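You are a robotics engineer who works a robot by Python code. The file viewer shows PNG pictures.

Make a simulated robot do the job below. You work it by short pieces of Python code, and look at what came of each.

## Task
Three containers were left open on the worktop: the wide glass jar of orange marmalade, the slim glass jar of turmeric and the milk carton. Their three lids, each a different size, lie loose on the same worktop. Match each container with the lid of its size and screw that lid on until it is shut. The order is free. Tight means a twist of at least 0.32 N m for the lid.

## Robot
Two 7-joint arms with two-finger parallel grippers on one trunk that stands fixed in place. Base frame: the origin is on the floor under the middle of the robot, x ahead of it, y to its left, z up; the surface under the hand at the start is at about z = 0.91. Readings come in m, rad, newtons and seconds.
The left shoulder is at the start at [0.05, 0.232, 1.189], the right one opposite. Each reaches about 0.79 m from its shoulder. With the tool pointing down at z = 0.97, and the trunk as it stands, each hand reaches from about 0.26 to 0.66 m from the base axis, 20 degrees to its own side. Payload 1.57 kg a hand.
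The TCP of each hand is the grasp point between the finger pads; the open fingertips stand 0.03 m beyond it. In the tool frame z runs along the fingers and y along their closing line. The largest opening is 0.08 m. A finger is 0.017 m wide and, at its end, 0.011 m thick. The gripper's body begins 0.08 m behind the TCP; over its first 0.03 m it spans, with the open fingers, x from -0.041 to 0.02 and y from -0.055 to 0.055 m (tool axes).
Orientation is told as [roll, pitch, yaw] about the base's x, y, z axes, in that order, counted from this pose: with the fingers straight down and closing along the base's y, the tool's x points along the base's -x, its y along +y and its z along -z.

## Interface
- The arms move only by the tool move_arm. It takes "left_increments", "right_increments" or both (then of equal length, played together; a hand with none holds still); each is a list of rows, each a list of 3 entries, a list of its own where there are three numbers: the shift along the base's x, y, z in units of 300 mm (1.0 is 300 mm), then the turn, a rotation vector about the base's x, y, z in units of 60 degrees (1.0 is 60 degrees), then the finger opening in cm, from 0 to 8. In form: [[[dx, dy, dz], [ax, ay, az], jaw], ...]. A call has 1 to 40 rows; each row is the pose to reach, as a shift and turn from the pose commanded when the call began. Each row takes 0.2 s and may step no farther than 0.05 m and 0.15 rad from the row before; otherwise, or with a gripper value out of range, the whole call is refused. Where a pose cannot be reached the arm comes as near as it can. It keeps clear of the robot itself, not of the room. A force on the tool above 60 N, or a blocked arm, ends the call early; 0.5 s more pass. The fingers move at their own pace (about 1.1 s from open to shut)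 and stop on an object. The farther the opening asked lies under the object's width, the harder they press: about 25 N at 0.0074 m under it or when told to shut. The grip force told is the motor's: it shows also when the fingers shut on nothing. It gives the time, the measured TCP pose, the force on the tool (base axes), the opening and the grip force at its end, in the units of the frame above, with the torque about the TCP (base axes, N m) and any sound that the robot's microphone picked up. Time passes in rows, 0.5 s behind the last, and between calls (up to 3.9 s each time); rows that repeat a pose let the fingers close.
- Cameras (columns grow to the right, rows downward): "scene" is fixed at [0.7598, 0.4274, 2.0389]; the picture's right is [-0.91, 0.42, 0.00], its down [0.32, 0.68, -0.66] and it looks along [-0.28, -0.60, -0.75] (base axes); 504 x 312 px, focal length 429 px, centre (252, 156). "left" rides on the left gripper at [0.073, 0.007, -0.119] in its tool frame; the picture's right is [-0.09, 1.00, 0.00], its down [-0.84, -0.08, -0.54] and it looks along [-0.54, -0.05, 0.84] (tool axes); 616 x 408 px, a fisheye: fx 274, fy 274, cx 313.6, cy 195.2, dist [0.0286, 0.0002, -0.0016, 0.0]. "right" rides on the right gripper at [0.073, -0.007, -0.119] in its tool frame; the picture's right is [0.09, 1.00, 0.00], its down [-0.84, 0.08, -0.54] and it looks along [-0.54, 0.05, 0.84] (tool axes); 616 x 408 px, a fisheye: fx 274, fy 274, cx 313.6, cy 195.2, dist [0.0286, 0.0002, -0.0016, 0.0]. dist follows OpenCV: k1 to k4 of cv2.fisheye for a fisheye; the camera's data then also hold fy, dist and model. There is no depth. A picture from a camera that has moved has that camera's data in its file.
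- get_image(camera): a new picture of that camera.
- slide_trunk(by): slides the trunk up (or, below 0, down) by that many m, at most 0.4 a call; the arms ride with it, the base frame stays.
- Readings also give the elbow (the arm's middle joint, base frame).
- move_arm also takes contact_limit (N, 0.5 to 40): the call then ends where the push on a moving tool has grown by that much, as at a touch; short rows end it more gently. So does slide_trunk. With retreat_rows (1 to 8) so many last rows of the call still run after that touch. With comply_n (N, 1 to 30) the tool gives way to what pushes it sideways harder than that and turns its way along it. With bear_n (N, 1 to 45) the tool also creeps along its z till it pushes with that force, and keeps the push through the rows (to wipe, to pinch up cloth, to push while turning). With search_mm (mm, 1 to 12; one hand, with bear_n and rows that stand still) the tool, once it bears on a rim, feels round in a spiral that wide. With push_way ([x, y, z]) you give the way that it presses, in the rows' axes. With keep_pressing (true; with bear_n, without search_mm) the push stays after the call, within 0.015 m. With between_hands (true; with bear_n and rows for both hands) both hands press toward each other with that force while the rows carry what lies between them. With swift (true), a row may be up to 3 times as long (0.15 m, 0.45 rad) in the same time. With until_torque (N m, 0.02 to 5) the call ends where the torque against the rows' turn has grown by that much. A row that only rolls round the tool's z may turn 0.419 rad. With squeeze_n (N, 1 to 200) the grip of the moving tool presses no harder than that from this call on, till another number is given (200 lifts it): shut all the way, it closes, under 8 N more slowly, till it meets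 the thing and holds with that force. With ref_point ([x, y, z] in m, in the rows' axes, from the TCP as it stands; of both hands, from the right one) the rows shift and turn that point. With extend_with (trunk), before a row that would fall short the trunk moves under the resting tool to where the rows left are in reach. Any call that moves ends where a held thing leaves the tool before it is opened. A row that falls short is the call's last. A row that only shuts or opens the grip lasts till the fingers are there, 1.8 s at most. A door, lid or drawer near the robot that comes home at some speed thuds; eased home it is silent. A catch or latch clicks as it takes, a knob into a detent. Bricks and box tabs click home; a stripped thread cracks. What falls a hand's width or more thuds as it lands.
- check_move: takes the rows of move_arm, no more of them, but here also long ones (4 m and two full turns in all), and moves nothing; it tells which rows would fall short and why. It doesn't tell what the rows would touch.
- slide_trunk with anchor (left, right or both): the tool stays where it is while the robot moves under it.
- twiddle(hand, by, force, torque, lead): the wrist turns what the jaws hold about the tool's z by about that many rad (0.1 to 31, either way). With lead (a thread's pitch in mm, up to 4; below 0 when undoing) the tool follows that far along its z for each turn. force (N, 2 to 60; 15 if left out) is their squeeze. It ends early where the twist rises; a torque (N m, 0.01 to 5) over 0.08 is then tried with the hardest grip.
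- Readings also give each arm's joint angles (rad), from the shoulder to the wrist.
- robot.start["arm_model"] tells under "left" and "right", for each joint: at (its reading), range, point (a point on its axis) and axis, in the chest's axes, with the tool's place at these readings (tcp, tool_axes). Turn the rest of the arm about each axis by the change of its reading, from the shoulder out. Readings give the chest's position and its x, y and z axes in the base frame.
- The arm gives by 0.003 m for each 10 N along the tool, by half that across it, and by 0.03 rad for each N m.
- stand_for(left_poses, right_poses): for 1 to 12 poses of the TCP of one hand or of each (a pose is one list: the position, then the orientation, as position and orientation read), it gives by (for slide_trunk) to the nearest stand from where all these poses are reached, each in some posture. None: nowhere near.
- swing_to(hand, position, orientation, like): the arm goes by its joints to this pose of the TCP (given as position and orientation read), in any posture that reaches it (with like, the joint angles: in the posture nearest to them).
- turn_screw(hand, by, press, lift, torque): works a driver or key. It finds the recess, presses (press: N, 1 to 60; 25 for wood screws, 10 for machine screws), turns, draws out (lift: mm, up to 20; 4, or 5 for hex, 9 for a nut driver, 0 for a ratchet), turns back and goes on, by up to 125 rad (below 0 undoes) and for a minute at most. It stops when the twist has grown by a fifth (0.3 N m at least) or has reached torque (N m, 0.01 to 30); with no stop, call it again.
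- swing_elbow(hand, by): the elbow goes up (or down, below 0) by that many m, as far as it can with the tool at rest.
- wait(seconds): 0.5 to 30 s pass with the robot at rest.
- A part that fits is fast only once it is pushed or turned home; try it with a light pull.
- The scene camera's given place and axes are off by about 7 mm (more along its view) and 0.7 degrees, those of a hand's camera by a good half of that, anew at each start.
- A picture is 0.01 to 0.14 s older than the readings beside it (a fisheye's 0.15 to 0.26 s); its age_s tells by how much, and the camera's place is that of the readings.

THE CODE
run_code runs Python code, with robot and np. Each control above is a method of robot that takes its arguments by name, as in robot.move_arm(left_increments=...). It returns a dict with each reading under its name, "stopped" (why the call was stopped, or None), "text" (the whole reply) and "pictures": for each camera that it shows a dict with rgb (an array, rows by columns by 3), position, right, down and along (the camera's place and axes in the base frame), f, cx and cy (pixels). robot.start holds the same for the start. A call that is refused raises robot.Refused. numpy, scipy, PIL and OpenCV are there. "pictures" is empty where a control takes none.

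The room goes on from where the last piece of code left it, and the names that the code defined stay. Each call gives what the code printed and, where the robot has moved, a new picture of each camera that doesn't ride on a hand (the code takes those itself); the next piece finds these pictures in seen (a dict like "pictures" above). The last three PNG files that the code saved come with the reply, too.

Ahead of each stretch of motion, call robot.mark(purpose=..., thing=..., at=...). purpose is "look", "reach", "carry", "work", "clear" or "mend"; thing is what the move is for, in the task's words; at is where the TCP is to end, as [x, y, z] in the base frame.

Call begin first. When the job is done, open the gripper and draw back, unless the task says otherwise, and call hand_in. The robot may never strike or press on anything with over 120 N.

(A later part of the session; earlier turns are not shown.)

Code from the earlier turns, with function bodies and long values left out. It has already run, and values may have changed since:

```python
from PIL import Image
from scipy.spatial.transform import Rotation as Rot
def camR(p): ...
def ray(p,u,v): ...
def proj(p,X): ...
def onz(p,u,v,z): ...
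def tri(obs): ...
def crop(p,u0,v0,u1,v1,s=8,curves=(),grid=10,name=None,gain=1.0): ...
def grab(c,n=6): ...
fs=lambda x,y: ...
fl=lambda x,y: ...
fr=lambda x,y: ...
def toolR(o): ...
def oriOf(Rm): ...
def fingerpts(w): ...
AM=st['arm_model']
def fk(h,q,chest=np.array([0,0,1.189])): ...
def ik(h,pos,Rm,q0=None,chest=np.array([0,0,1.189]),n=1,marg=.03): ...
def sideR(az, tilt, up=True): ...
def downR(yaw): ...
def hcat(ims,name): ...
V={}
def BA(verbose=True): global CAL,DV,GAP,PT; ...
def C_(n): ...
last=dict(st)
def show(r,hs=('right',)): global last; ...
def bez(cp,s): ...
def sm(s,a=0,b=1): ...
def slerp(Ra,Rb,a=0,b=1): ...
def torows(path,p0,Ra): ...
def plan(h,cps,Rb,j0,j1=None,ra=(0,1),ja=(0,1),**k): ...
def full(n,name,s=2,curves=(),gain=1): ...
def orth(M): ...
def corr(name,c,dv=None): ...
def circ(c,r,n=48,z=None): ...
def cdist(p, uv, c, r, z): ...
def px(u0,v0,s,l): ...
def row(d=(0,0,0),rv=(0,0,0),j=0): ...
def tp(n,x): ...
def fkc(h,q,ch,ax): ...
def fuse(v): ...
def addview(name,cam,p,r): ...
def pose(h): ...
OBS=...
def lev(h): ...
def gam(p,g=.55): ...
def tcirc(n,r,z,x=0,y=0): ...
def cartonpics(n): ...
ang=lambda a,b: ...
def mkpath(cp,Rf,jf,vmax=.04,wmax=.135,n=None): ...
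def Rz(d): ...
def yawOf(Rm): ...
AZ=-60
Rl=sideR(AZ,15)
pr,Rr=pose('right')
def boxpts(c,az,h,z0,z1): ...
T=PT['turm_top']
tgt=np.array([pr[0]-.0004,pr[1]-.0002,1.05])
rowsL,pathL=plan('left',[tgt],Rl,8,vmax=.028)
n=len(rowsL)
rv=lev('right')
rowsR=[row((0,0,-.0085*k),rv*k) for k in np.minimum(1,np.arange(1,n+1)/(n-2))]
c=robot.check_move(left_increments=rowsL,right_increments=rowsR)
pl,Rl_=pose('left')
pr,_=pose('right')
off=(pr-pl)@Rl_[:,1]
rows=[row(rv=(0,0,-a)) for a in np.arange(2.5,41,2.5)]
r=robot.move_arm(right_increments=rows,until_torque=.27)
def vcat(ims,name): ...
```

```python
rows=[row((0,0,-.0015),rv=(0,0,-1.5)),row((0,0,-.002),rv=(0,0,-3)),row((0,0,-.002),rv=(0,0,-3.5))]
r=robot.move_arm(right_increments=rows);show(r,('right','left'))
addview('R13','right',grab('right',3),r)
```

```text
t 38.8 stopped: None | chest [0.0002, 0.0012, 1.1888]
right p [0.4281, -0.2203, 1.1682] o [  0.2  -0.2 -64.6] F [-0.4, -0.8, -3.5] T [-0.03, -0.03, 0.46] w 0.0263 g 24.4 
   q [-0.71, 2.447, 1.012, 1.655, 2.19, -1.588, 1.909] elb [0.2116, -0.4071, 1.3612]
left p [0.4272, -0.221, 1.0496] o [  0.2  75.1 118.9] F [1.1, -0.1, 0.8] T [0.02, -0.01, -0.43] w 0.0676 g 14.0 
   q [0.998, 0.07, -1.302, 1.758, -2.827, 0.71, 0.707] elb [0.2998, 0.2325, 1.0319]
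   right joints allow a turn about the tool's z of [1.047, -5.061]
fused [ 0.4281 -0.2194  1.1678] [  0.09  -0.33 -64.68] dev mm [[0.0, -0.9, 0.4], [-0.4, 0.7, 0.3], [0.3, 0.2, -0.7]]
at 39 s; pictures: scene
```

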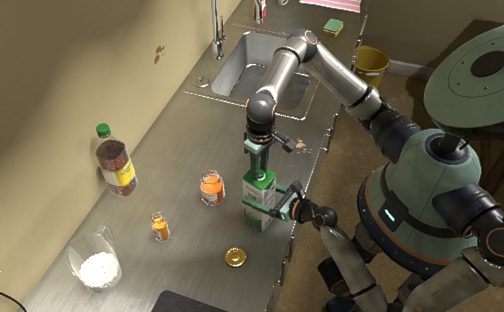

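```python
from scipy.interpolate import BSpline
def bsp(cp,k=2):
    cp=np.array(cp,float);n=len(cp);k=min(k,n-1);t=np.r_[[0]*k,np.linspace(0,1,n-k+1),[1]*k];b=BSpline(t,cp,k);return lambda s:b(s)
def both(pL,pR,dL=0,dR=0,jL=None,jR=None):
    (a,Ra),(b,Rb)=pose('left'),pose('right')
    pL=[(a,Ra,pL[0][2] if jL is None else jL)]*dL+pL;pR=[(b,Rb,pR[0][2] if jR is None else jR)]*dR+pR
    n=max(len(pL),len(pR));pL=pL+[pL[-1]]*(n-len(pL));pR=pR+[pR[-1]]*(n-len(pR))
    return torows(pL,a,Ra),torows(pR,b,Rb),pL,pR
pl,Rl0=pose('left');pr,Rr=pose('right')
RJ=sideR(-72,24);HJ=np.array([.435,-.22,.953]);waitL=HJ-.105*RJ[:,2]
pathL=mkpath(bsp([pl,pl-.065*Rl0[:,2],pl-.105*Rl0[:,2]+[0,0,-.01],waitL]),slerp(Rl0,RJ,.45,1),lambda s:8,vmax=.03)
C1=np.array([.363,-.446])
pathR=mkpath(bsp([pr,pr+[0,0,.05],[.385,-.37,1.212],[C1[0],C1[1],1.2],[C1[0],C1[1],1.1735]]),slerp(Rr,downR(yawOf(Rr)-51),.15,.9),lambda s:0,vmax=.025)
rowsL,rowsR,pL,pR=both(pathL,pathR,2,4)
for a,b in zip(pR,pL): print(a[0],'bottom',round(a[0][2]-1.169,3),'to lid',np.linalg.norm(a[0][:2]-PT['orange'][:2]).round(3),b[0],'back',((pl-b[0])@Rl0[:,2]).round(3))
c=robot.check_move(left_increments=rowsL,right_increments=rowsR);print(c['text'])
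print(robot.check_move(left_increments=rowsL+torows([(HJ,RJ,8)],pl,Rl0))['text'])
```

```text
[ 0.4281 -0.2194  1.1678] bottom -0.001 to lid 0.12 [ 0.4271 -0.2199  1.05  ] back 0.0
[ 0.4281 -0.2194  1.1678] bottom -0.001 to lid 0.12 [ 0.4271 -0.2199  1.05  ] back 0.0
[ 0.4281 -0.2194  1.1678] bottom -0.001 to lid 0.12 [ 0.4228 -0.212   1.0524] back 0.009
[ 0.4281 -0.2194  1.1678] bottom -0.001 to lid 0.12 [ 0.4136 -0.195   1.0573] back 0.029
[ 0.4279 -0.22    1.176 ] bottom 0.007 to lid 0.119 [ 0.4011 -0.1723  1.0631] back 0.056
[ 0.4263 -0.2257  1.1923] bottom 0.023 to lid 0.114 [ 0.3886 -0.1494  1.0669] back 0.082
[ 0.4214 -0.2428  1.2071] bottom 0.038 to lid 0.097 [ 0.3869 -0.1354  1.052 ] back 0.091
[ 0.4152 -0.2643  1.2135] bottom 0.044 to lid 0.077 [ 0.3942 -0.1307  1.0269] back 0.085
[ 0.4088 -0.2867  1.2151] bottom 0.046 to lid 0.058 [ 0.4012 -0.1292  1.0069] back 0.078
[ 0.4024 -0.3092  1.2143] bottom 0.045 to lid 0.042 [ 0.4049 -0.1288  0.997 ] back 0.074
[ 0.396  -0.3316  1.2132] bottom 0.044 to lid 0.037 [ 0.4054 -0.1288  0.9957] back 0.073
[ 0.3895 -0.354   1.2117] bottom 0.043 to lid 0.045 [ 0.4054 -0.1288  0.9957] back 0.073
[ 0.3831 -0.3764  1.2099] bottom 0.041 to lid 0.061 [ 0.4054 -0.1288  0.9957] back 0.073
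[ 0.3767 -0.3988  1.2073] bottom 0.038 to lid 0.081 [ 0.4054 -0.1288  0.9957] back 0.073
[ 0.3704 -0.4206  1.2031] bottom 0.034 to lid 0.102 [ 0.4054 -0.1288  0.9957] back 0.073
[ 0.3657 -0.4366  1.1948] bottom 0.026 to lid 0.117 [ 0.4054 -0.1288  0.9957] back 0.073
[ 0.3635 -0.4443  1.1838] bottom 0.015 to lid 0.125 [ 0.4054 -0.1288  0.9957] back 0.073
[ 0.363  -0.446   1.1747] bottom 0.006 to lid 0.127 [ 0.4054 -0.1288  0.9957] back 0.073
[ 0.363  -0.446   1.1735] bottom 0.004 to lid 0.127 [ 0.4054 -0.1288  0.9957] back 0.073
every row is in reach
every row is in reach
at 39 s; pictures: scene
```

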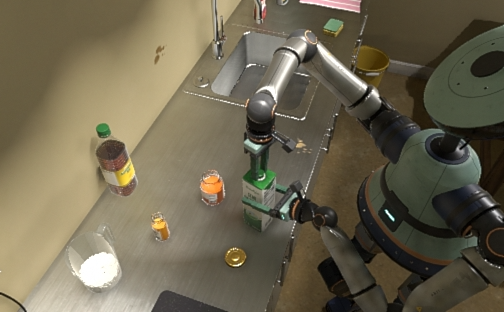

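```python
robot.mark(purpose='clear',thing='milk carton, left hand lets go',at=[float(x) for x in waitL])
r=robot.move_arm(left_increments=[row(j=8)]);show(r,('right','left'))
pl,Rl0=pose('left');pr,Rr=pose('right');fz=r['right_force'][2]
pathL=mkpath(bsp([pl,pl-.065*Rl0[:,2],pl-.105*Rl0[:,2]+[0,0,-.01],waitL]),slerp(Rl0,RJ,.45,1),lambda s:8,vmax=.03)
zend=pr[2]+fz*.0003
pathR=mkpath(bsp([pr,pr+[0,0,.05],[.385,-.37,1.212],[C1[0],C1[1],1.2],[C1[0],C1[1],zend+.004]]),slerp(Rr,downR(yawOf(Rr)-50),.15,.9),lambda s:0,vmax=.025)
pathR=pathR[:-1]+[(np.r_[C1,zend+d],pathR[-1][1],0) for d in(.002,0)]
rowsL,rowsR,pL,pR=both(pathL,pathR,0,2)
if r['left_grip_width']>.078:
    robot.mark(purpose='carry',thing='milk carton back to its place',at=[float(C1[0]),float(C1[1]),float(zend)])
    r=robot.move_arm(left_increments=rowsL,right_increments=rowsR);show(r,('right','left'))
    addview('L4','left',grab('left',3),r);addview('R14','right',grab('right',3),r)
    full('L4','a.png');full('R14','b.png')
```

```text
t 39.4 stopped: None | chest [0.0001, 0.0013, 1.1887]
right p [0.4283, -0.2202, 1.1682] o [  0.2  -0.2 -65.8] F [-0.8, 0.1, -3.0] T [0.0, -0.01, 0.03] w 0.0262 g 25.3 
   q [-0.709, 2.449, 1.009, 1.653, 2.194, -1.587, 1.925] elb [0.2128, -0.409, 1.3644]
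left p [0.4271, -0.2212, 1.0495] o [  0.1  75.  119.7] F [0.5, 0.1, -0.6] T [-0.03, -0.02, 0.0] w 0.0799 g 0.0 
   q [0.988, 0.061, -1.297, 1.761, -2.852, 0.731, 0.719] elb [0.2973, 0.2282, 1.0283]
   left_mean force [0.07, 0.26, 0.1]
   right_mean force [-0.66, -0.21, -3.18]
   left joints allow a turn about the tool's z of [3.84, -0.698]
t 43.5 stopped: None | chest [-0.0003, -0.0001, 1.1881]
right p [0.3628, -0.4468, 1.1678] o [   0.    -0.1 -115.6] F [-0.2, 1.0, 1.5] T [-0.02, 0.0, -0.01] w 0.0262 g 25.3 
   q [-0.194, 1.974, 0.482, 1.644, 1.995, -1.792, 2.278] elb [0.0893, -0.502, 1.3087]
left p [0.4032, -0.1276, 0.9955] o [  0.1  66.3 108.1] F [-0.1, -0.2, 0.3] T [-0.03, 0.02, 0.0] w 0.0799 g 0.0 
   q [1.112, 0.428, -1.459, 1.937, -2.391, 0.525, 0.44] elb [0.2976, 0.336, 1.0684]
   left joints allow a turn about the tool's z of [4.189, -2.967]
   right joints allow a turn about the tool's z of [1.047, -5.236]
fused [ 0.404  -0.1281  0.9952] [  0.02  66.32 108.07] dev mm [[-0.8, 0.5, 0.3], [0.5, -0.3, -0.7], [0.3, -0.2, 0.5]]
fused [ 0.3635 -0.4464  1.1673] [  -0.05   -0.04 -115.7 ] dev mm [[-0.7, -0.4, 0.5], [-0.8, -0.4, -0.2], [1.5, 0.8, -0.3]]
at 43 s; pictures: scene, a.png, b.png
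```

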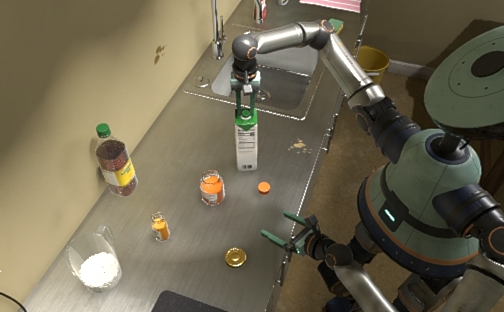

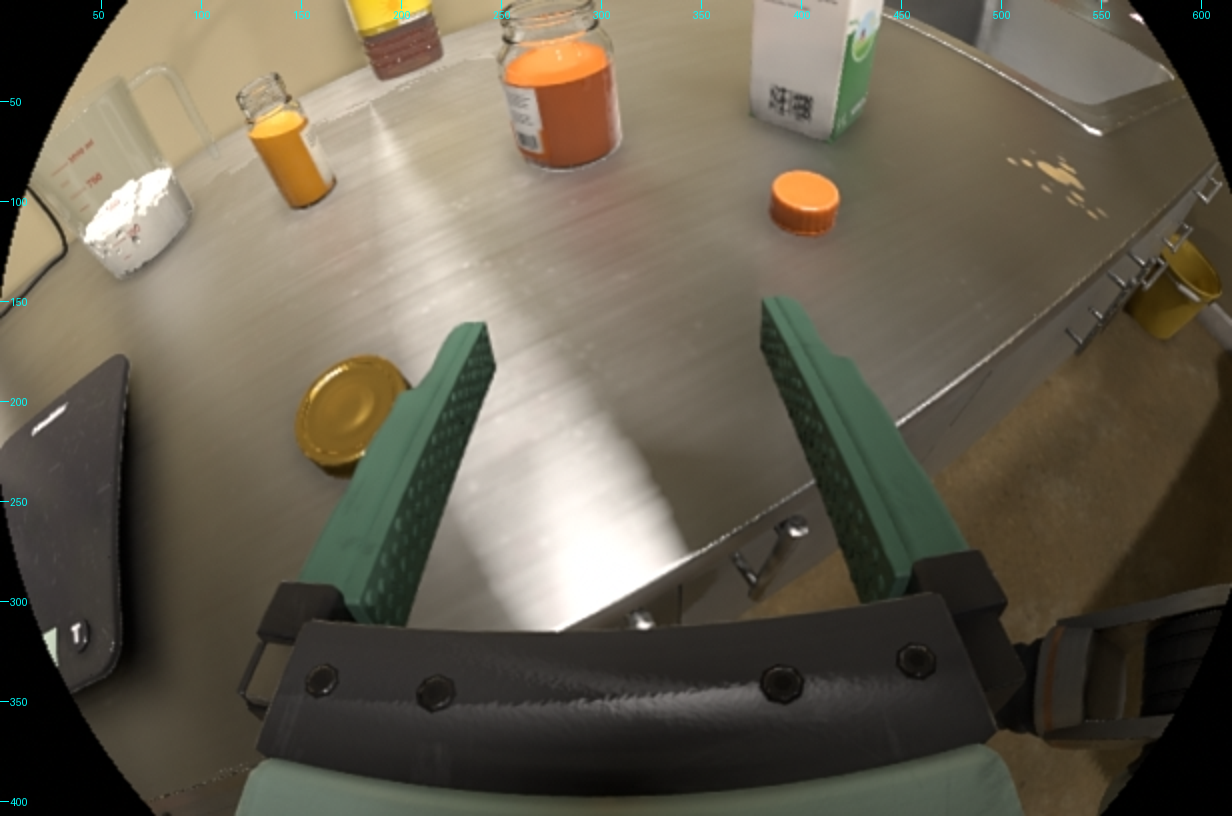

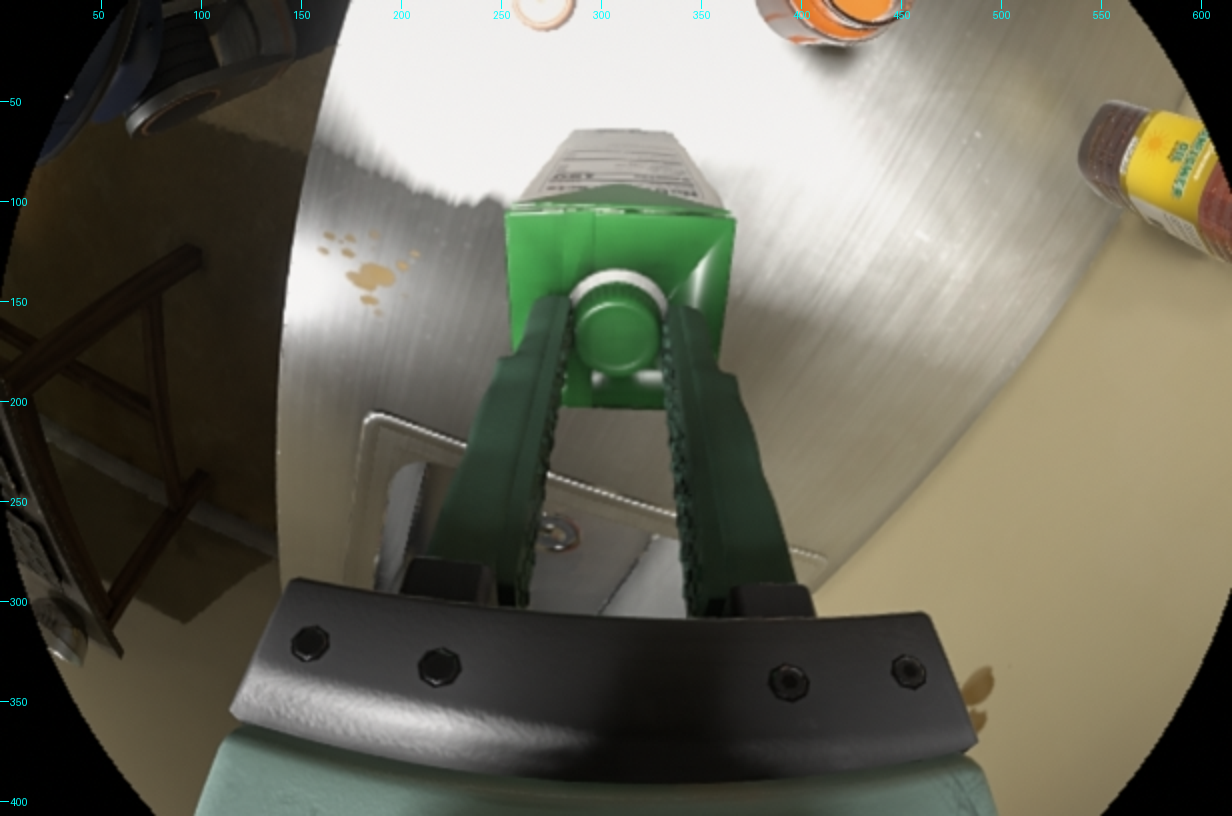

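```python
M=PT['marm_top'];T=PT['turm_top'];G=PT['gold'];O=PT['orange']
def ov(n):
    p=C_(n);M=PT['marm_top'];T=PT['turm_top'];G=PT['gold'];O=PT['orange']
    return [(proj(p,c),col) for c,col in[(circ(M,.027),'red'),(circ(M,.036,z=.91),'blue'),(circ(M,.035,z=.974),'blue'),(circ(T,.0165),'red'),(circ(T,.021,z=.91),'blue'),(circ(T,.02,z=.975),'blue'),(circ(G,.029),'red'),(circ(G,.029,z=.91),'blue'),(G,'red'),(circ(O,.019),'red'),(circ(O,.019,z=.91),'blue'),(O,'red')]]
hcat([crop(V['L4']['p'],110,30,175,110,9,ov('L4'),grid=5),crop(V['L4']['p'],240,0,320,90,9,ov('L4'),grid=5)],'a.png')
hcat([crop(V['L4']['p'],140,170,210,245,10,ov('L4'),grid=5,gain=1.4),crop(V['L4']['p'],375,75,430,125,12,ov('L4'),grid=5)],'b.png')
hcat([crop(V['R11']['p'],385,78,440,130,9,ov('R11'),grid=5,gain=1.3),crop(V['R11']['p'],265,195,320,255,9,ov('R11'),grid=5),crop(V['R11']['p'],378,218,425,282,9,ov('R11'),grid=5)],'c.png')
```

```text
at 43 s; pictures: a.png, b.png, c.png
```

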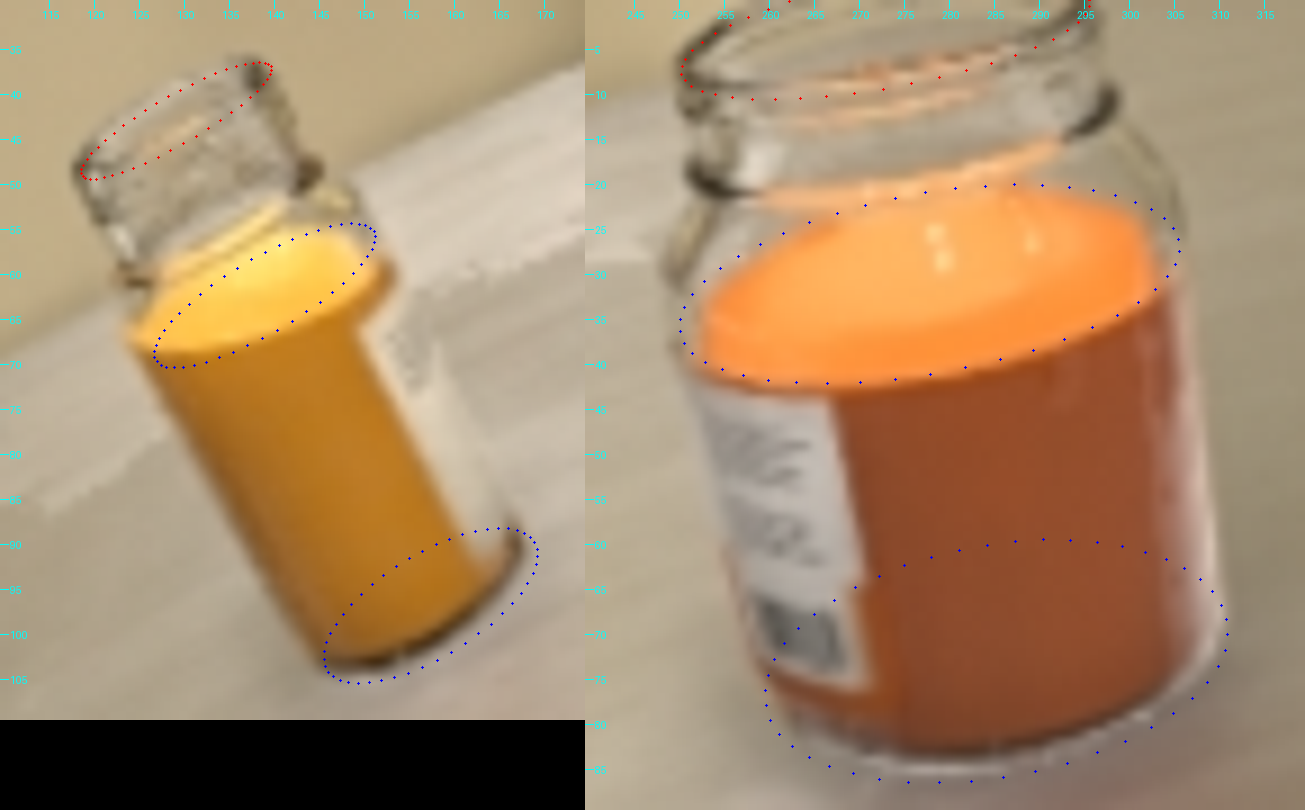

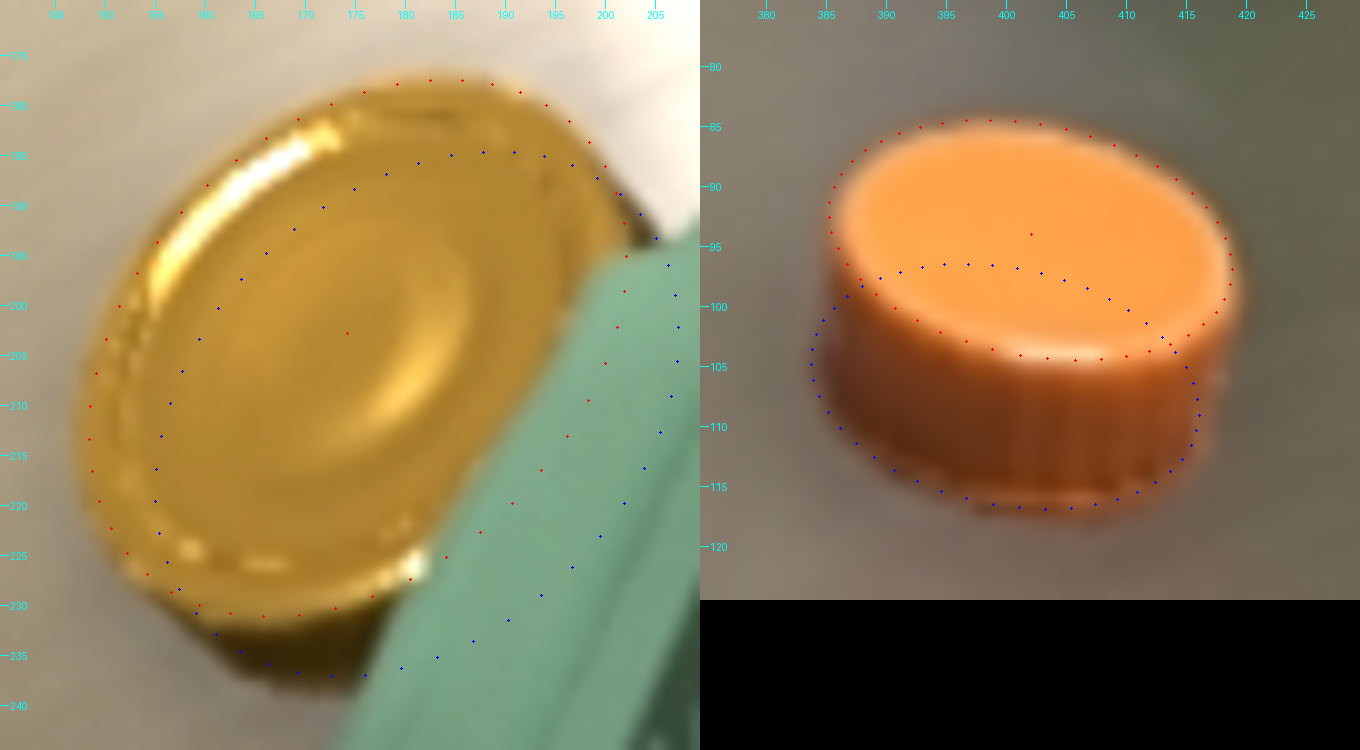

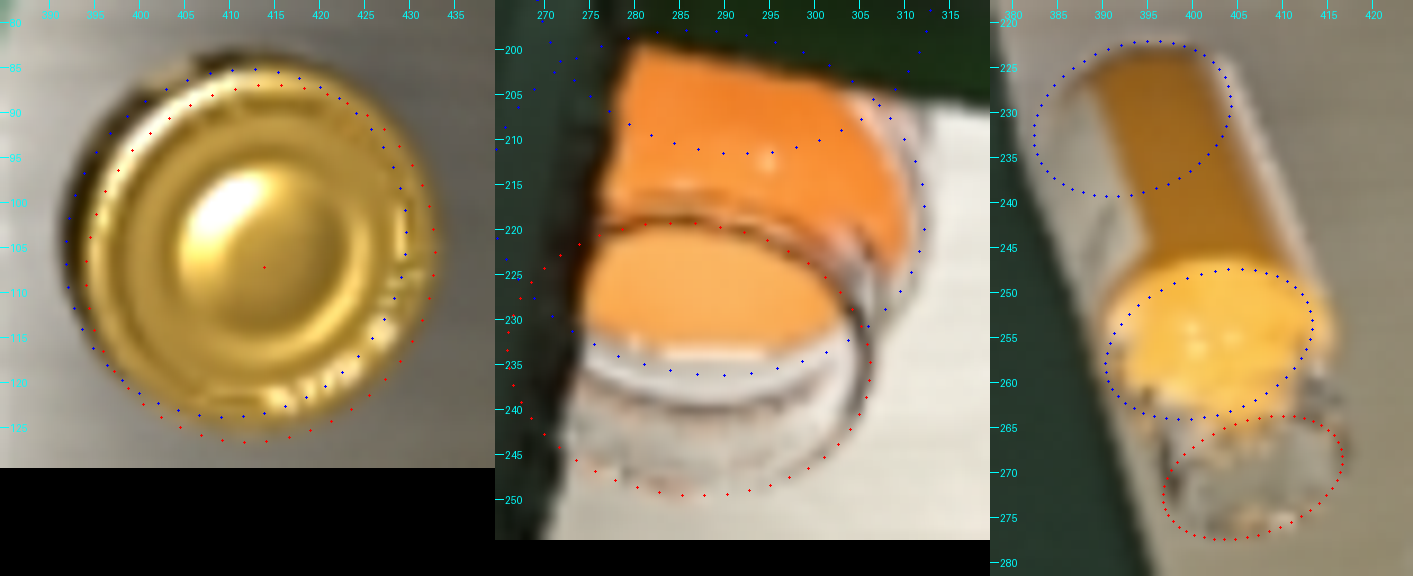

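```python
def addrel(k,n,du,dv,s): OBS.append((k,n,*(proj(C_(n),PT[k])[0]+[du,dv]),s))
for a in [('gold','L4',-.4,.3,.4),('orange','L4',.5,.3,.4),('marm_top','L4',.3,0,.6),('turm_top','L4',-.3,-.4,.6),('turm_top','L1',-.4,-.1,.6),('gold','R11',0,-1.2,.4),('marm_top','R11',0,-.4,.6),('turm_top','R11',.3,-.3,.7)]: addrel(*a)
OBS=[(k,n,u,v,s*3 if n in('R1','R2','R5') else s) for k,n,u,v,s in OBS]
BA()
G=PT['gold'];pr,Rr=pose('right')
cp=bsp([pr,pr+[0,0,.05],[.48,-.27,1.17],[G[0],G[1],1.08],[G[0],G[1],.972]])
path=[(pr,Rr,4.5)]+mkpath(cp,slerp(Rr,downR(50),.06,.9),lambda s:4.5+3.5*sm(s,0,.3))
rows=torows(path,pr,Rr);c=robot.check_move(right_increments=rows);print(len(rows),c['text'])
if 'every row' in c['text']:
    robot.mark(purpose='clear',thing='milk carton',at=[float(pr[0]),float(pr[1]),1.2])
    r=robot.move_arm(right_increments=[row(j=4.5)]);show(r)
    if r['right_grip_width']>.04:
        robot.mark(purpose='reach',thing='gold lid of the marmalade jar',at=[float(G[0]),float(G[1]),.942])
        r=robot.move_arm(right_increments=rows[1:]);show(r)
        addview('L5','left',grab('left',3),r);addview('R15','right',grab('right',3),r)
        crop(V['R15']['p'],220,85,400,215,7,ov('R15'),name='a.png',gain=1.3);full('L5','b.png')
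```

```text
cost 39.41506274890748 109 gap [ 0.0018 -0.0008]
scene [ 0.0023 -0.0014  0.0119  0.0022  0.006   0.0092] +- [0.0058 0.006  0.0049 0.0046 0.0045 0.0034]
left [ 0.0008 -0.0022  0.0031 -0.0028  0.0008 -0.0037] +- [0.0005 0.0007 0.0011 0.0023 0.0021 0.0022]
right [ 0.0036 -0.0005  0.0019 -0.0076 -0.0022  0.0035] +- [0.0004 0.0006 0.0011 0.0023 0.0022 0.0026]
b1 [ 0.3519 -0.3907  0.9105] +- [0.0013 0.0014 0.0014]
b2 [ 0.326  -0.451   0.9099] +- [0.0014 0.0015 0.0014]
c1 [ 0.3511 -0.3889  1.1287] +- [0.001  0.0009 0.002 ]
c2 [ 0.3246 -0.4515  1.1311] +- [0.001  0.0012 0.0024]
c3 [ 0.3844 -0.4759  1.1323] +- [0.001  0.0012 0.0021]
c4 [ 0.4115 -0.4137  1.1316] +- [0.0012 0.0011 0.0021]
flange [ 0.3675 -0.4322  1.1339] +- [0.0006 0.0006 0.0012]
gold [ 0.5445 -0.1341  0.9223] +- [0.0009 0.0007 0.0011]
green [ 0.446  -0.2337  0.921 ] +- [0.0004 0.0006 0.0007]
marm_fill [ 0.521  -0.3649  0.9738] +- [0.0026 0.002  0.0045]
marm_top [ 0.5199 -0.3658  1.011 ] +- [0.001  0.0014 0.0012]
orange [ 0.3612 -0.3187  0.9276] +- [0.0006 0.0006 0.0006]
spout [ 0.3676 -0.4323  1.1437] +- [0.0006 0.0006 0.0012]
turm_fill [ 0.7108 -0.2982  0.9754] +- [0.0029 0.0021 0.0034]
turm_top [ 0.7105 -0.2987  1.0086] +- [0.002  0.0013 0.0013]
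27 right hand would fall short: row 18, 19, 20, 21, 22, 23, 24, 25, 26, 27 (row 18: joint 1, 2 at its end (1 is at the shoulder); short by 0.006 m and 0.035 rad; another posture of the arm reaches the last pose; with extend_with the robot looks for a place from which the rows are in reach)
at 43 s; pictures: scene
```

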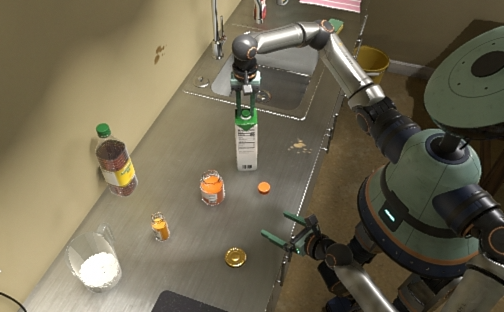

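```python
qA0=np.array(last['right_joint angles'])
pA=np.array([.37,-.43,1.245]);eA,qA=ik('right',pA,downR(-95),qA0);print(eA,qA)
res=[]
for pB in([.47,-.25,1.24],[.52,-.17,1.2],[.5445,-.134,1.15]):
  for q1 in(1.4,1.9,2.3,2.7):
    for wr in((1.5,-1.8,0.),(-1.6,1.8,3.)):
      e,qB=ik('right',np.array(pB),downR(45),np.array([q1,.5,-q1,1.,*wr]))
      if e>1e-3: continue
      tr=[fk('right',qA+(qB-qA)*s) for s in np.linspace(0,1,21)]
      X=np.array([t[0] for t in tr]);d=np.array(pB)-pA;d/=np.linalg.norm(d)
      dev=np.linalg.norm(np.cross(X-pA,d),axis=1).max()
      print(pB,qB.round(2),'dev',dev.round(3),'zmin',X[:,2].min().round(3),'mid',X[10].round(2),'tilt',np.degrees(np.arccos(-tr[10][1][2,2])).round(0),'elb',tr[-1][2][3].round(2))
```

```text
4.907349475893353e-06 [-0.253   2.144   0.6273  1.4476  2.1147 -1.9147  1.8857]
[0.47, -0.25, 1.24] [ 2.19  0.64 -1.67  1.24  1.97 -1.98 -0.13] dev 0.139 zmin 1.107 mid [ 0.38 -0.45  1.11] tilt 36.0 elb [ 0.25 -0.39  1.33]
[0.47, -0.25, 1.24] [ 2.28  0.63 -1.85  1.24 -1.08  1.9   2.97] dev 0.275 zmin 1.227 mid [ 0.57 -0.6   1.35] tilt 111.0 elb [ 0.24 -0.39  1.35]
[0.47, -0.25, 1.24] [ 2.19  0.64 -1.67  1.24  1.97 -1.98 -0.13] dev 0.139 zmin 1.107 mid [ 0.38 -0.45  1.11] tilt 36.0 elb [ 0.25 -0.39  1.33]
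[0.47, -0.25, 1.24] [ 2.28  0.63 -1.85  1.24 -1.08  1.9   2.97] dev 0.275 zmin 1.227 mid [ 0.57 -0.6   1.35] tilt 111.0 elb [ 0.24 -0.39  1.35]
[0.47, -0.25, 1.24] [ 2.33  0.62 -1.92  1.24  2.11 -1.87 -0.19] dev 0.142 zmin 1.103 mid [ 0.39 -0.44  1.1 ] tilt 40.0 elb [ 0.24 -0.39  1.36]
[0.47, -0.25, 1.24] [ 2.35  0.61 -1.96  1.24 -1.01  1.86  2.94] dev 0.276 zmin 1.226 mid [ 0.58 -0.59  1.33] tilt 109.0 elb [ 0.24 -0.39  1.36]
[0.47, -0.25, 1.24] [ 2.44  0.57 -2.13  1.24  2.24 -1.78 -0.25] dev 0.147 zmin 1.099 mid [ 0.39 -0.42  1.1 ] tilt 43.0 elb [ 0.22 -0.38  1.38]
[0.47, -0.25, 1.24] [ 2.45  0.56 -2.16  1.24 -0.88  1.77  2.88] dev 0.279 zmin 1.224 mid [ 0.6  -0.58  1.3 ] tilt 105.0 elb [ 0.22 -0.38  1.38]
[0.52, -0.17, 1.2] [ 1.95  0.39 -1.44  1.04  1.75 -1.98 -0.07] dev 0.18 zmin 1.064 mid [ 0.4  -0.45  1.07] tilt 38.0 elb [ 0.31 -0.32  1.29]
[0.52, -0.17, 1.2] [ 2.2   0.36 -1.97  1.04 -0.99  1.75  2.97] dev 0.302 zmin 1.184 mid [ 0.62 -0.6   1.25] tilt 101.0 elb [ 0.28 -0.32  1.35]
[0.52, -0.17, 1.2] [ 2.02  0.39 -1.6   1.04  1.87 -1.91 -0.09] dev 0.179 zmin 1.064 mid [ 0.41 -0.44  1.07] tilt 41.0 elb [ 0.3  -0.33  1.31]
[0.52, -0.17, 1.2] [ 2.2   0.36 -1.97  1.04 -0.99  1.75  2.97] dev 0.302 zmin 1.184 mid [ 0.62 -0.6   1.25] tilt 101.0 elb [ 0.28 -0.32  1.35]
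[0.52, -0.17, 1.2] [ 2.16  0.37 -1.87  1.04  2.07 -1.79 -0.15] dev 0.177 zmin 1.063 mid [ 0.41 -0.42  1.06] tilt 45.0 elb [ 0.29 -0.32  1.34]
[0.52, -0.17, 1.2] [ 2.2   0.36 -1.97  1.04 -0.99  1.75  2.97] dev 0.302 zmin 1.184 mid [ 0.62 -0.6   1.25] tilt 100.0 elb [ 0.28 -0.32  1.35]
[0.52, -0.17, 1.2] [ 2.24  0.34 -2.05  1.04  2.21 -1.71 -0.19] dev 0.176 zmin 1.062 mid [ 0.42 -0.4   1.06] tilt 48.0 elb [ 0.28 -0.31  1.36]
[0.52, -0.17, 1.2] [ 2.25  0.33 -2.08  1.04 -0.9   1.7   2.94] dev 0.307 zmin 1.183 mid [ 0.63 -0.59  1.23] tilt 98.0 elb [ 0.28 -0.31  1.36]
[0.5445, -0.134, 1.15] [ 1.78  0.27 -1.29  0.96  1.55 -1.96 -0.07] dev 0.21 zmin 1.024 mid [ 0.41 -0.46  1.04] tilt 37.0 elb [ 0.33 -0.29  1.25]
[0.5445, -0.134, 1.15] [ 2.11  0.24 -2.04  0.96 -0.97  1.63  2.97] dev 0.327 zmin 1.134 mid [ 0.64 -0.59  1.18] tilt 93.0 elb [ 0.3  -0.28  1.33]
[0.5445, -0.134, 1.15] [ 1.92  0.29 -1.61  0.96  1.82 -1.81 -0.09] dev 0.202 zmin 1.029 mid [ 0.42 -0.44  1.04] tilt 42.0 elb [ 0.32 -0.3   1.29]
[0.5445, -0.134, 1.15] [ 2.11  0.24 -2.04  0.96 -0.96  1.63  2.97] dev 0.327 zmin 1.134 mid [ 0.64 -0.59  1.18] tilt 93.0 elb [ 0.3  -0.28  1.33]
[0.5445, -0.134, 1.15] [ 2.04  0.27 -1.87  0.96  2.03 -1.7  -0.13] dev 0.197 zmin 1.029 mid [ 0.43 -0.41  1.03] tilt 46.0 elb [ 0.31 -0.29  1.31]
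[0.5445, -0.134, 1.15] [ 2.11  0.24 -2.04  0.96 -0.96  1.63  2.97] dev 0.327 zmin 1.134 mid [ 0.64 -0.59  1.18] tilt 93.0 elb [ 0.3  -0.28  1.33]
[0.5445, -0.134, 1.15] [ 2.11  0.24 -2.03  0.96  2.17 -1.63 -0.17] dev 0.195 zmin 1.028 mid [ 0.43 -0.39  1.03] tilt 50.0 elb [ 0.3  -0.28  1.33]
[0.5445, -0.134, 1.15] [ 2.13  0.23 -2.06  0.96 -0.94  1.62  2.96] dev 0.328 zmin 1.134 mid [ 0.64 -0.59  1.17] tilt 92.0 elb [ 0.3  -0.28  1.33]
at 43 s; pictures: none, as the robot has not moved
```

```python
from scipy.optimize import minimize
_m=AM['right'];_P=np.array(_m['point']);_A=np.array(_m['axis']);_A/=np.linalg.norm(_A,axis=1)[:,None]
def fkv(Q):
    n=len(Q);Rm=np.tile(np.eye(3),(n,1,1));t=np.zeros((n,3));J=[]
    for i in range(7):
        J.append(Rm@_P[i]+t+[0,0,1.189]);Ri=Rot.from_rotvec(np.outer(Q[:,i]-_m['at'][i],_A[i])).as_matrix()
        t=t+np.einsum('nij,nj->ni',Rm,_P[i]-Ri@_P[i]);Rm=Rm@Ri
    return Rm@np.array(_m['tcp'])+t+[0,0,1.189],Rm@np.array(_m['tool_axes']).T,np.stack(J,1)
lo,hi=np.array(_m['range']).T
pr,Rr=pose('right');Gh=np.array([G[0],G[1],1.0]);ss=np.linspace(0,1,15)[:,None]
angd=lambda A,B:np.arccos(np.clip((np.einsum('...ij,...ij->...',A,B)-1)/2,-1,1))
def cost(x,zlow,pr_=False):
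    a,b=x[:7],x[7:];X,Rm,J=fkv(a+(b-a)*ss)
    d=X[-1]-X[0];d/=np.linalg.norm(d)+1e-9;dev=np.linalg.norm(np.cross(X-X[0],d),axis=1).max()
    Lp=np.linalg.norm(X[0]-pr)+np.linalg.norm(np.diff(X,axis=0),axis=1).sum()+np.linalg.norm(X[-1]-Gh)
    La=angd(Rm[0],Rr)+angd(Rm[1:],Rm[:-1]).sum()+angd(Rm[-1],downR(50))
    tilt=np.arccos(-Rm[:,2,2].clip(-1,1));ze=min(X[0,2],X[-1,2])
    pen=max(0,ze-.02-X[:,2].min())**2+max(0,zlow-ze)**2+max(0,dev-.14)**2
    if pr_: print('qA',a.round(2),'qB',b.round(2),'\n',np.c_[X,np.degrees(tilt),J[:,3]][::2].round(3),'L',Lp,La,'dev',dev,'oA',np.degrees(oriOf(Rm[0])),'oB',np.degrees(oriOf(Rm[-1])))
    return Lp+.1*La+.1*tilt.max()+3000*pen+.15*np.sum((a-qA0)[:5]**2)
sols={}
for zlow in(1.24,):
  for b0 in([1.5,.8,-1.,1.4,1.5,-1.8,-.1],[2.1,.7,-1.6,1.3,1.9,-1.9,-.1]):
    s=minimize(cost,np.r_[qA,b0],args=(zlow,),bounds=list(zip(lo+.06,hi-.06))*2,method='SLSQP',options=dict(maxiter=300))
    print(s.fun);cost(s.x,zlow,True);sols[b0[0]]=s.x
```

```text
0.9136642164481037
qA [ 0.06  1.57  0.74  1.78  1.98 -1.7   0.95] qB [ 2.55  1.57 -1.76  1.78  1.98 -1.7   0.95] 
 [[ 0.368 -0.412  1.24  38.117  0.064 -0.527  1.203]
 [ 0.368 -0.412  1.24  38.116  0.064 -0.527  1.203]
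 [ 0.368 -0.412  1.24  38.116  0.064 -0.527  1.203]
 [ 0.368 -0.412  1.24  38.116  0.064 -0.527  1.203]
 [ 0.368 -0.412  1.24  38.116  0.064 -0.527  1.203]
 [ 0.368 -0.412  1.24  38.117  0.064 -0.527  1.203]
 [ 0.368 -0.412  1.24  38.117  0.064 -0.527  1.203]
 [ 0.368 -0.412  1.24  38.118  0.064 -0.527  1.203]] L 0.48717824045140273 3.1311640578420645 dev 8.78722403483568e-06 oA [ 35.9468 -13.6331 -36.7061] oB [ 35.9066 -13.7555 -36.5974]
0.9142238741945631
qA [ 0.05  1.57  0.73  1.76  2.02 -1.71  0.95] qB [ 1.94  1.57 -1.15  1.76  2.02 -1.71  0.95] 
 [[ 0.365 -0.409  1.24  38.535  0.064 -0.527  1.203]
 [ 0.365 -0.409  1.24  38.539  0.064 -0.527  1.203]
 [ 0.365 -0.409  1.24  38.542  0.064 -0.527  1.203]
 [ 0.365 -0.409  1.24  38.545  0.064 -0.527  1.203]
 [ 0.365 -0.409  1.24  38.549  0.064 -0.527  1.203]
 [ 0.365 -0.409  1.24  38.551  0.064 -0.527  1.203]
 [ 0.365 -0.409  1.24  38.553  0.064 -0.527  1.203]
 [ 0.365 -0.409  1.24  38.555  0.064 -0.527  1.203]] L 0.48792059107960944 3.136156511817524 dev 1.656290522751634e-05 oA [ 37.1706 -10.9912 -36.0419] oB [ 37.1652 -11.0921 -35.9275]
at 43 s; pictures: none, as the robot has not moved
```

```python
XA,RA,_=fkv(sols[2.1][None,:7]);XA=XA[0]+[0,0,.01];RA=orth(RA[0])
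path=mkpath([pr,pr+[0,0,.06],XA],slerp(Rr,RA,.22,1),lambda s:5+3*sm(s,0,.5),vmax=.03)
rows=torows(path,pr,Rr);c=robot.check_move(right_increments=rows);print(len(rows),c['text'])
if 'every row' in c['text']:
    robot.mark(purpose='clear',thing='milk carton',at=[float(x) for x in XA])
    r=robot.move_arm(right_increments=[row(j=5)]);show(r)
    if r['right_grip_width']>.045:
        r=robot.move_arm(right_increments=rows);show(r)
        addview('R15','right',grab('right',3),r);full('R15','a.png',curves=ov('R15'))
```

```text
16 every row is in reach
t 45.6 stopped: None | chest [-0.0001, -0.0003, 1.1879]
right p [0.364, -0.4464, 1.1682] o [  -0.1   -0.1 -115.6] F [-0.7, -0.1, 0.5] T [-0.03, 0.02, -0.01] w 0.0505 g 0.0 
   q [-0.197, 1.977, 0.482, 1.639, 1.998, -1.791, 2.274] elb [0.0918, -0.4999, 1.3055]
   left_mean force [-0.19, -0.22, 0.07]
   right_mean force [-0.14, 0.0, -1.15]
   right joints allow a turn about the tool's z of [1.047, -5.236]
t 49.2 stopped: None | chest [-0.0002, -0.0003, 1.1879]
right p [0.364, -0.4092, 1.2473] o [ 37.2 -10.8 -36.4] F [-0.2, 1.2, -0.5] T [-0.01, -0.01, 0.01] w 0.0776 g 0.0 
   q [0.115, 1.597, 0.672, 1.738, 2.042, -1.707, 0.953] elb [0.0627, -0.5277, 1.2101]
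   right joints allow a turn about the tool's z of [1.92, -3.84]
fused [ 0.3647 -0.4095  1.2464] [ 37.27 -10.77 -36.43] dev mm [[-0.7, 0.3, 0.9], [-0.2, -0.8, -0.2], [0.8, 0.4, -0.7]]
at 49 s; pictures: scene, a.png
```

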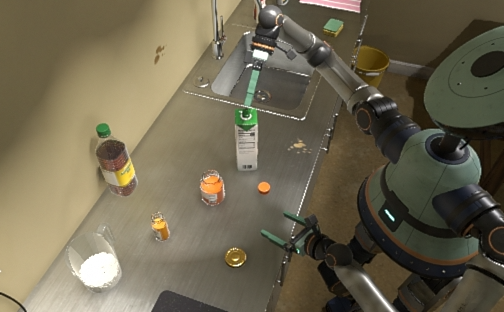

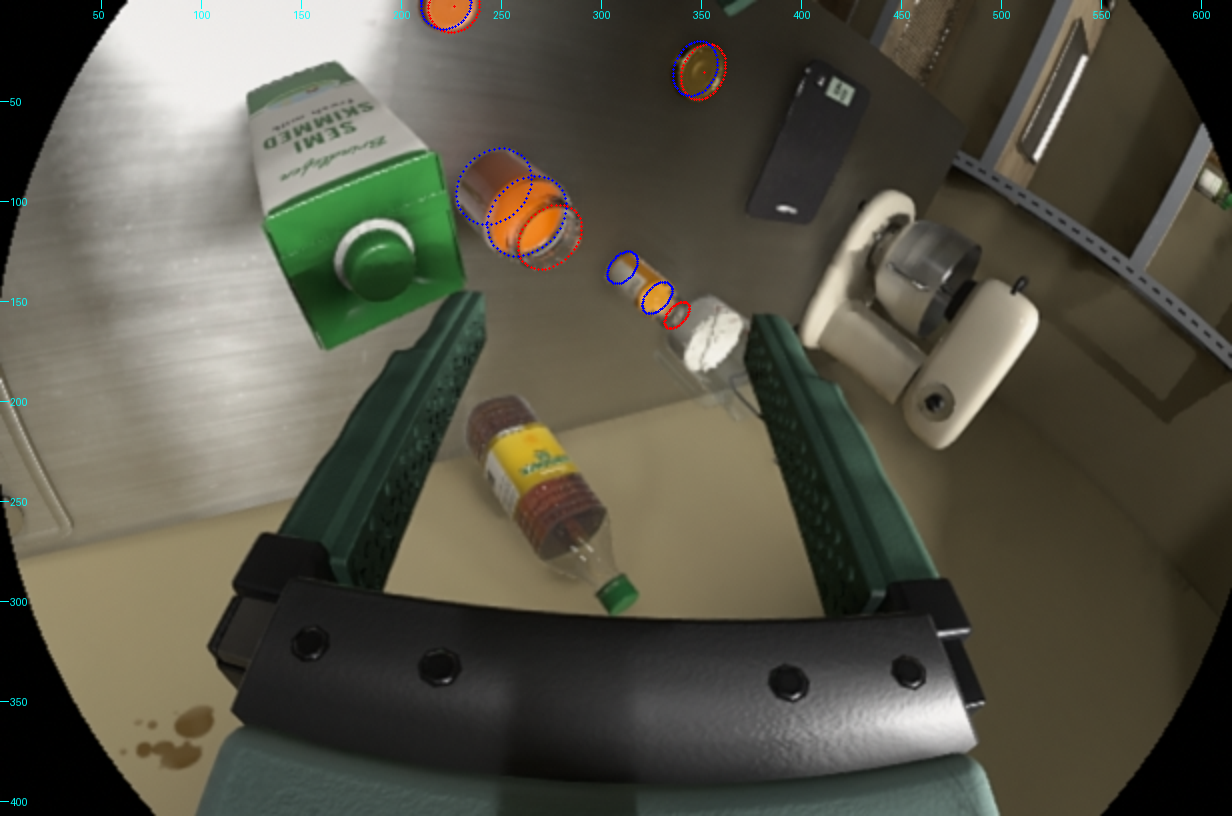

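```python
qa=np.array(last['right_joint angles'])
bnds=list(zip(lo+.08,hi-.08));bnds[0]=(1.95,2.4);bnds[1]=(.5,1.1)
s=minimize(lambda b:cost(np.r_[qa,b],1.24),[2,1.05,-1.3,1.5,2,-1.8,.4],bounds=bnds,method='SLSQP',options=dict(maxiter=300))
cost(np.r_[qa,s.x],1.24,True);qB=s.x
XB,RB,_=fk('right',qB);RB=orth(RB)
pr,Rr=pose('right')
path=mkpath(bsp([pr,[.48,-.27,1.22],[G[0],G[1],1.08],[G[0],G[1],.972]]),slerp(Rr,downR(50),0,.9),lambda s:8)
print(robot.check_move(right_increments=torows(path,pr,Rr))['text'])
```

```text
qA [ 0.12  1.6   0.67  1.74  2.04 -1.71  0.95] qB [ 1.95  1.1  -1.13  1.92  1.99 -1.78  0.74] 
 [[ 0.365 -0.41   1.247 38.583  0.063 -0.526  1.211]
 [ 0.365 -0.403  1.233 39.967  0.069 -0.527  1.191]
 [ 0.37  -0.384  1.223 40.915  0.084 -0.525  1.176]
 [ 0.376 -0.356  1.219 40.838  0.107 -0.521  1.169]
 [ 0.381 -0.322  1.22  39.21   0.133 -0.515  1.174]
 [ 0.383 -0.289  1.225 35.774  0.157 -0.507  1.19 ]
 [ 0.381 -0.259  1.232 30.745  0.176 -0.497  1.217]
 [ 0.376 -0.238  1.239 25.111  0.186 -0.486  1.252]] L 0.5875051074465794 3.261262863021265 dev 0.02726547889561552 oA [ 37.2815 -10.7483 -36.4208] oB [ 13.8355 -21.1651  11.8611]
right hand would fall short: row 11, 12, 13, 14, 15, 16, 17 (row 11: joint 1, 2 at its end (1 is at the shoulder); short by 0.007 m and 0.035 rad; another posture of the arm reaches the last pose; with extend_with the robot looks for a place from which the rows are in reach)
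at 49 s; pictures: scene
```

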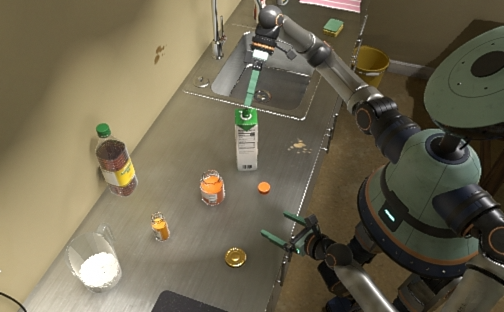

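```python
robot.mark(purpose='reach',thing='gold lid of the marmalade jar',at=[float(G[0]),float(G[1]),.942])
r=robot.swing_to(hand='right',position=[float(x) for x in XB],orientation=[float(x) for x in oriOf(RB)],like=[float(x) for x in qB]);show(r)
pr,Rr=pose('right')
path=mkpath([pr,[.47,-.19,1.17],[G[0],G[1],1.08],[G[0],G[1],.968]],slerp(Rr,downR(60),0,.9),lambda s:7.9)
rows=torows(path,pr,Rr);c=robot.check_move(right_increments=rows);print(len(rows),c['text'])
if 'every row' in c['text'] and r['stopped'] is None:
    r=robot.move_arm(right_increments=rows);show(r)
    addview('L5','left',grab('left',3),r);addview('R16','right',grab('right',3),r)
    crop(V['R16']['p'],220,85,400,215,7,ov('R16'),name='a.png',gain=1.3);full('L5','b.png')
```

```text
t 53.3 stopped: None | chest [-0.0002, -0.0003, 1.1876]
right p [0.3766, -0.2389, 1.2396] o [ 13.9 -21.2  11.6] F [0.9, -0.2, -0.2] T [0.03, -0.03, -0.02] w 0.0776 g 0.0 
   q [1.972, 1.103, -1.155, 1.922, 1.995, -1.768, 0.742] elb [0.1871, -0.4861, 1.2535]
12 every row is in reach
t 55.9 stopped: None | chest [-0.0002, -0.0002, 1.1878]
right p [0.5444, -0.131, 0.9677] o [ 0.2  0.1 60.2] F [0.3, -1.2, 0.0] T [0.0, 0.0, -0.01] w 0.0776 g 0.1 
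   q [1.539, 0.377, -1.555, 1.176, 1.545, -1.567, -0.253] elb [0.3289, -0.3244, 1.1828]
   right joints allow a turn about the tool's z of [3.142, -2.618]
fused [ 0.4037 -0.1283  0.9954] [  0.09  66.29 108.11] dev mm [[-0.7, 0.4, 0.4], [0.3, -0.3, -1.0], [0.4, -0.1, 0.6]]
fused [ 0.5439 -0.1317  0.967 ] [ 0.21  0.13 60.19] dev mm [[0.5, 0.7, 0.7], [-0.9, -0.2, -0.6], [0.4, -0.6, -0.1]]
at 56 s; pictures: scene, a.png, b.png
```

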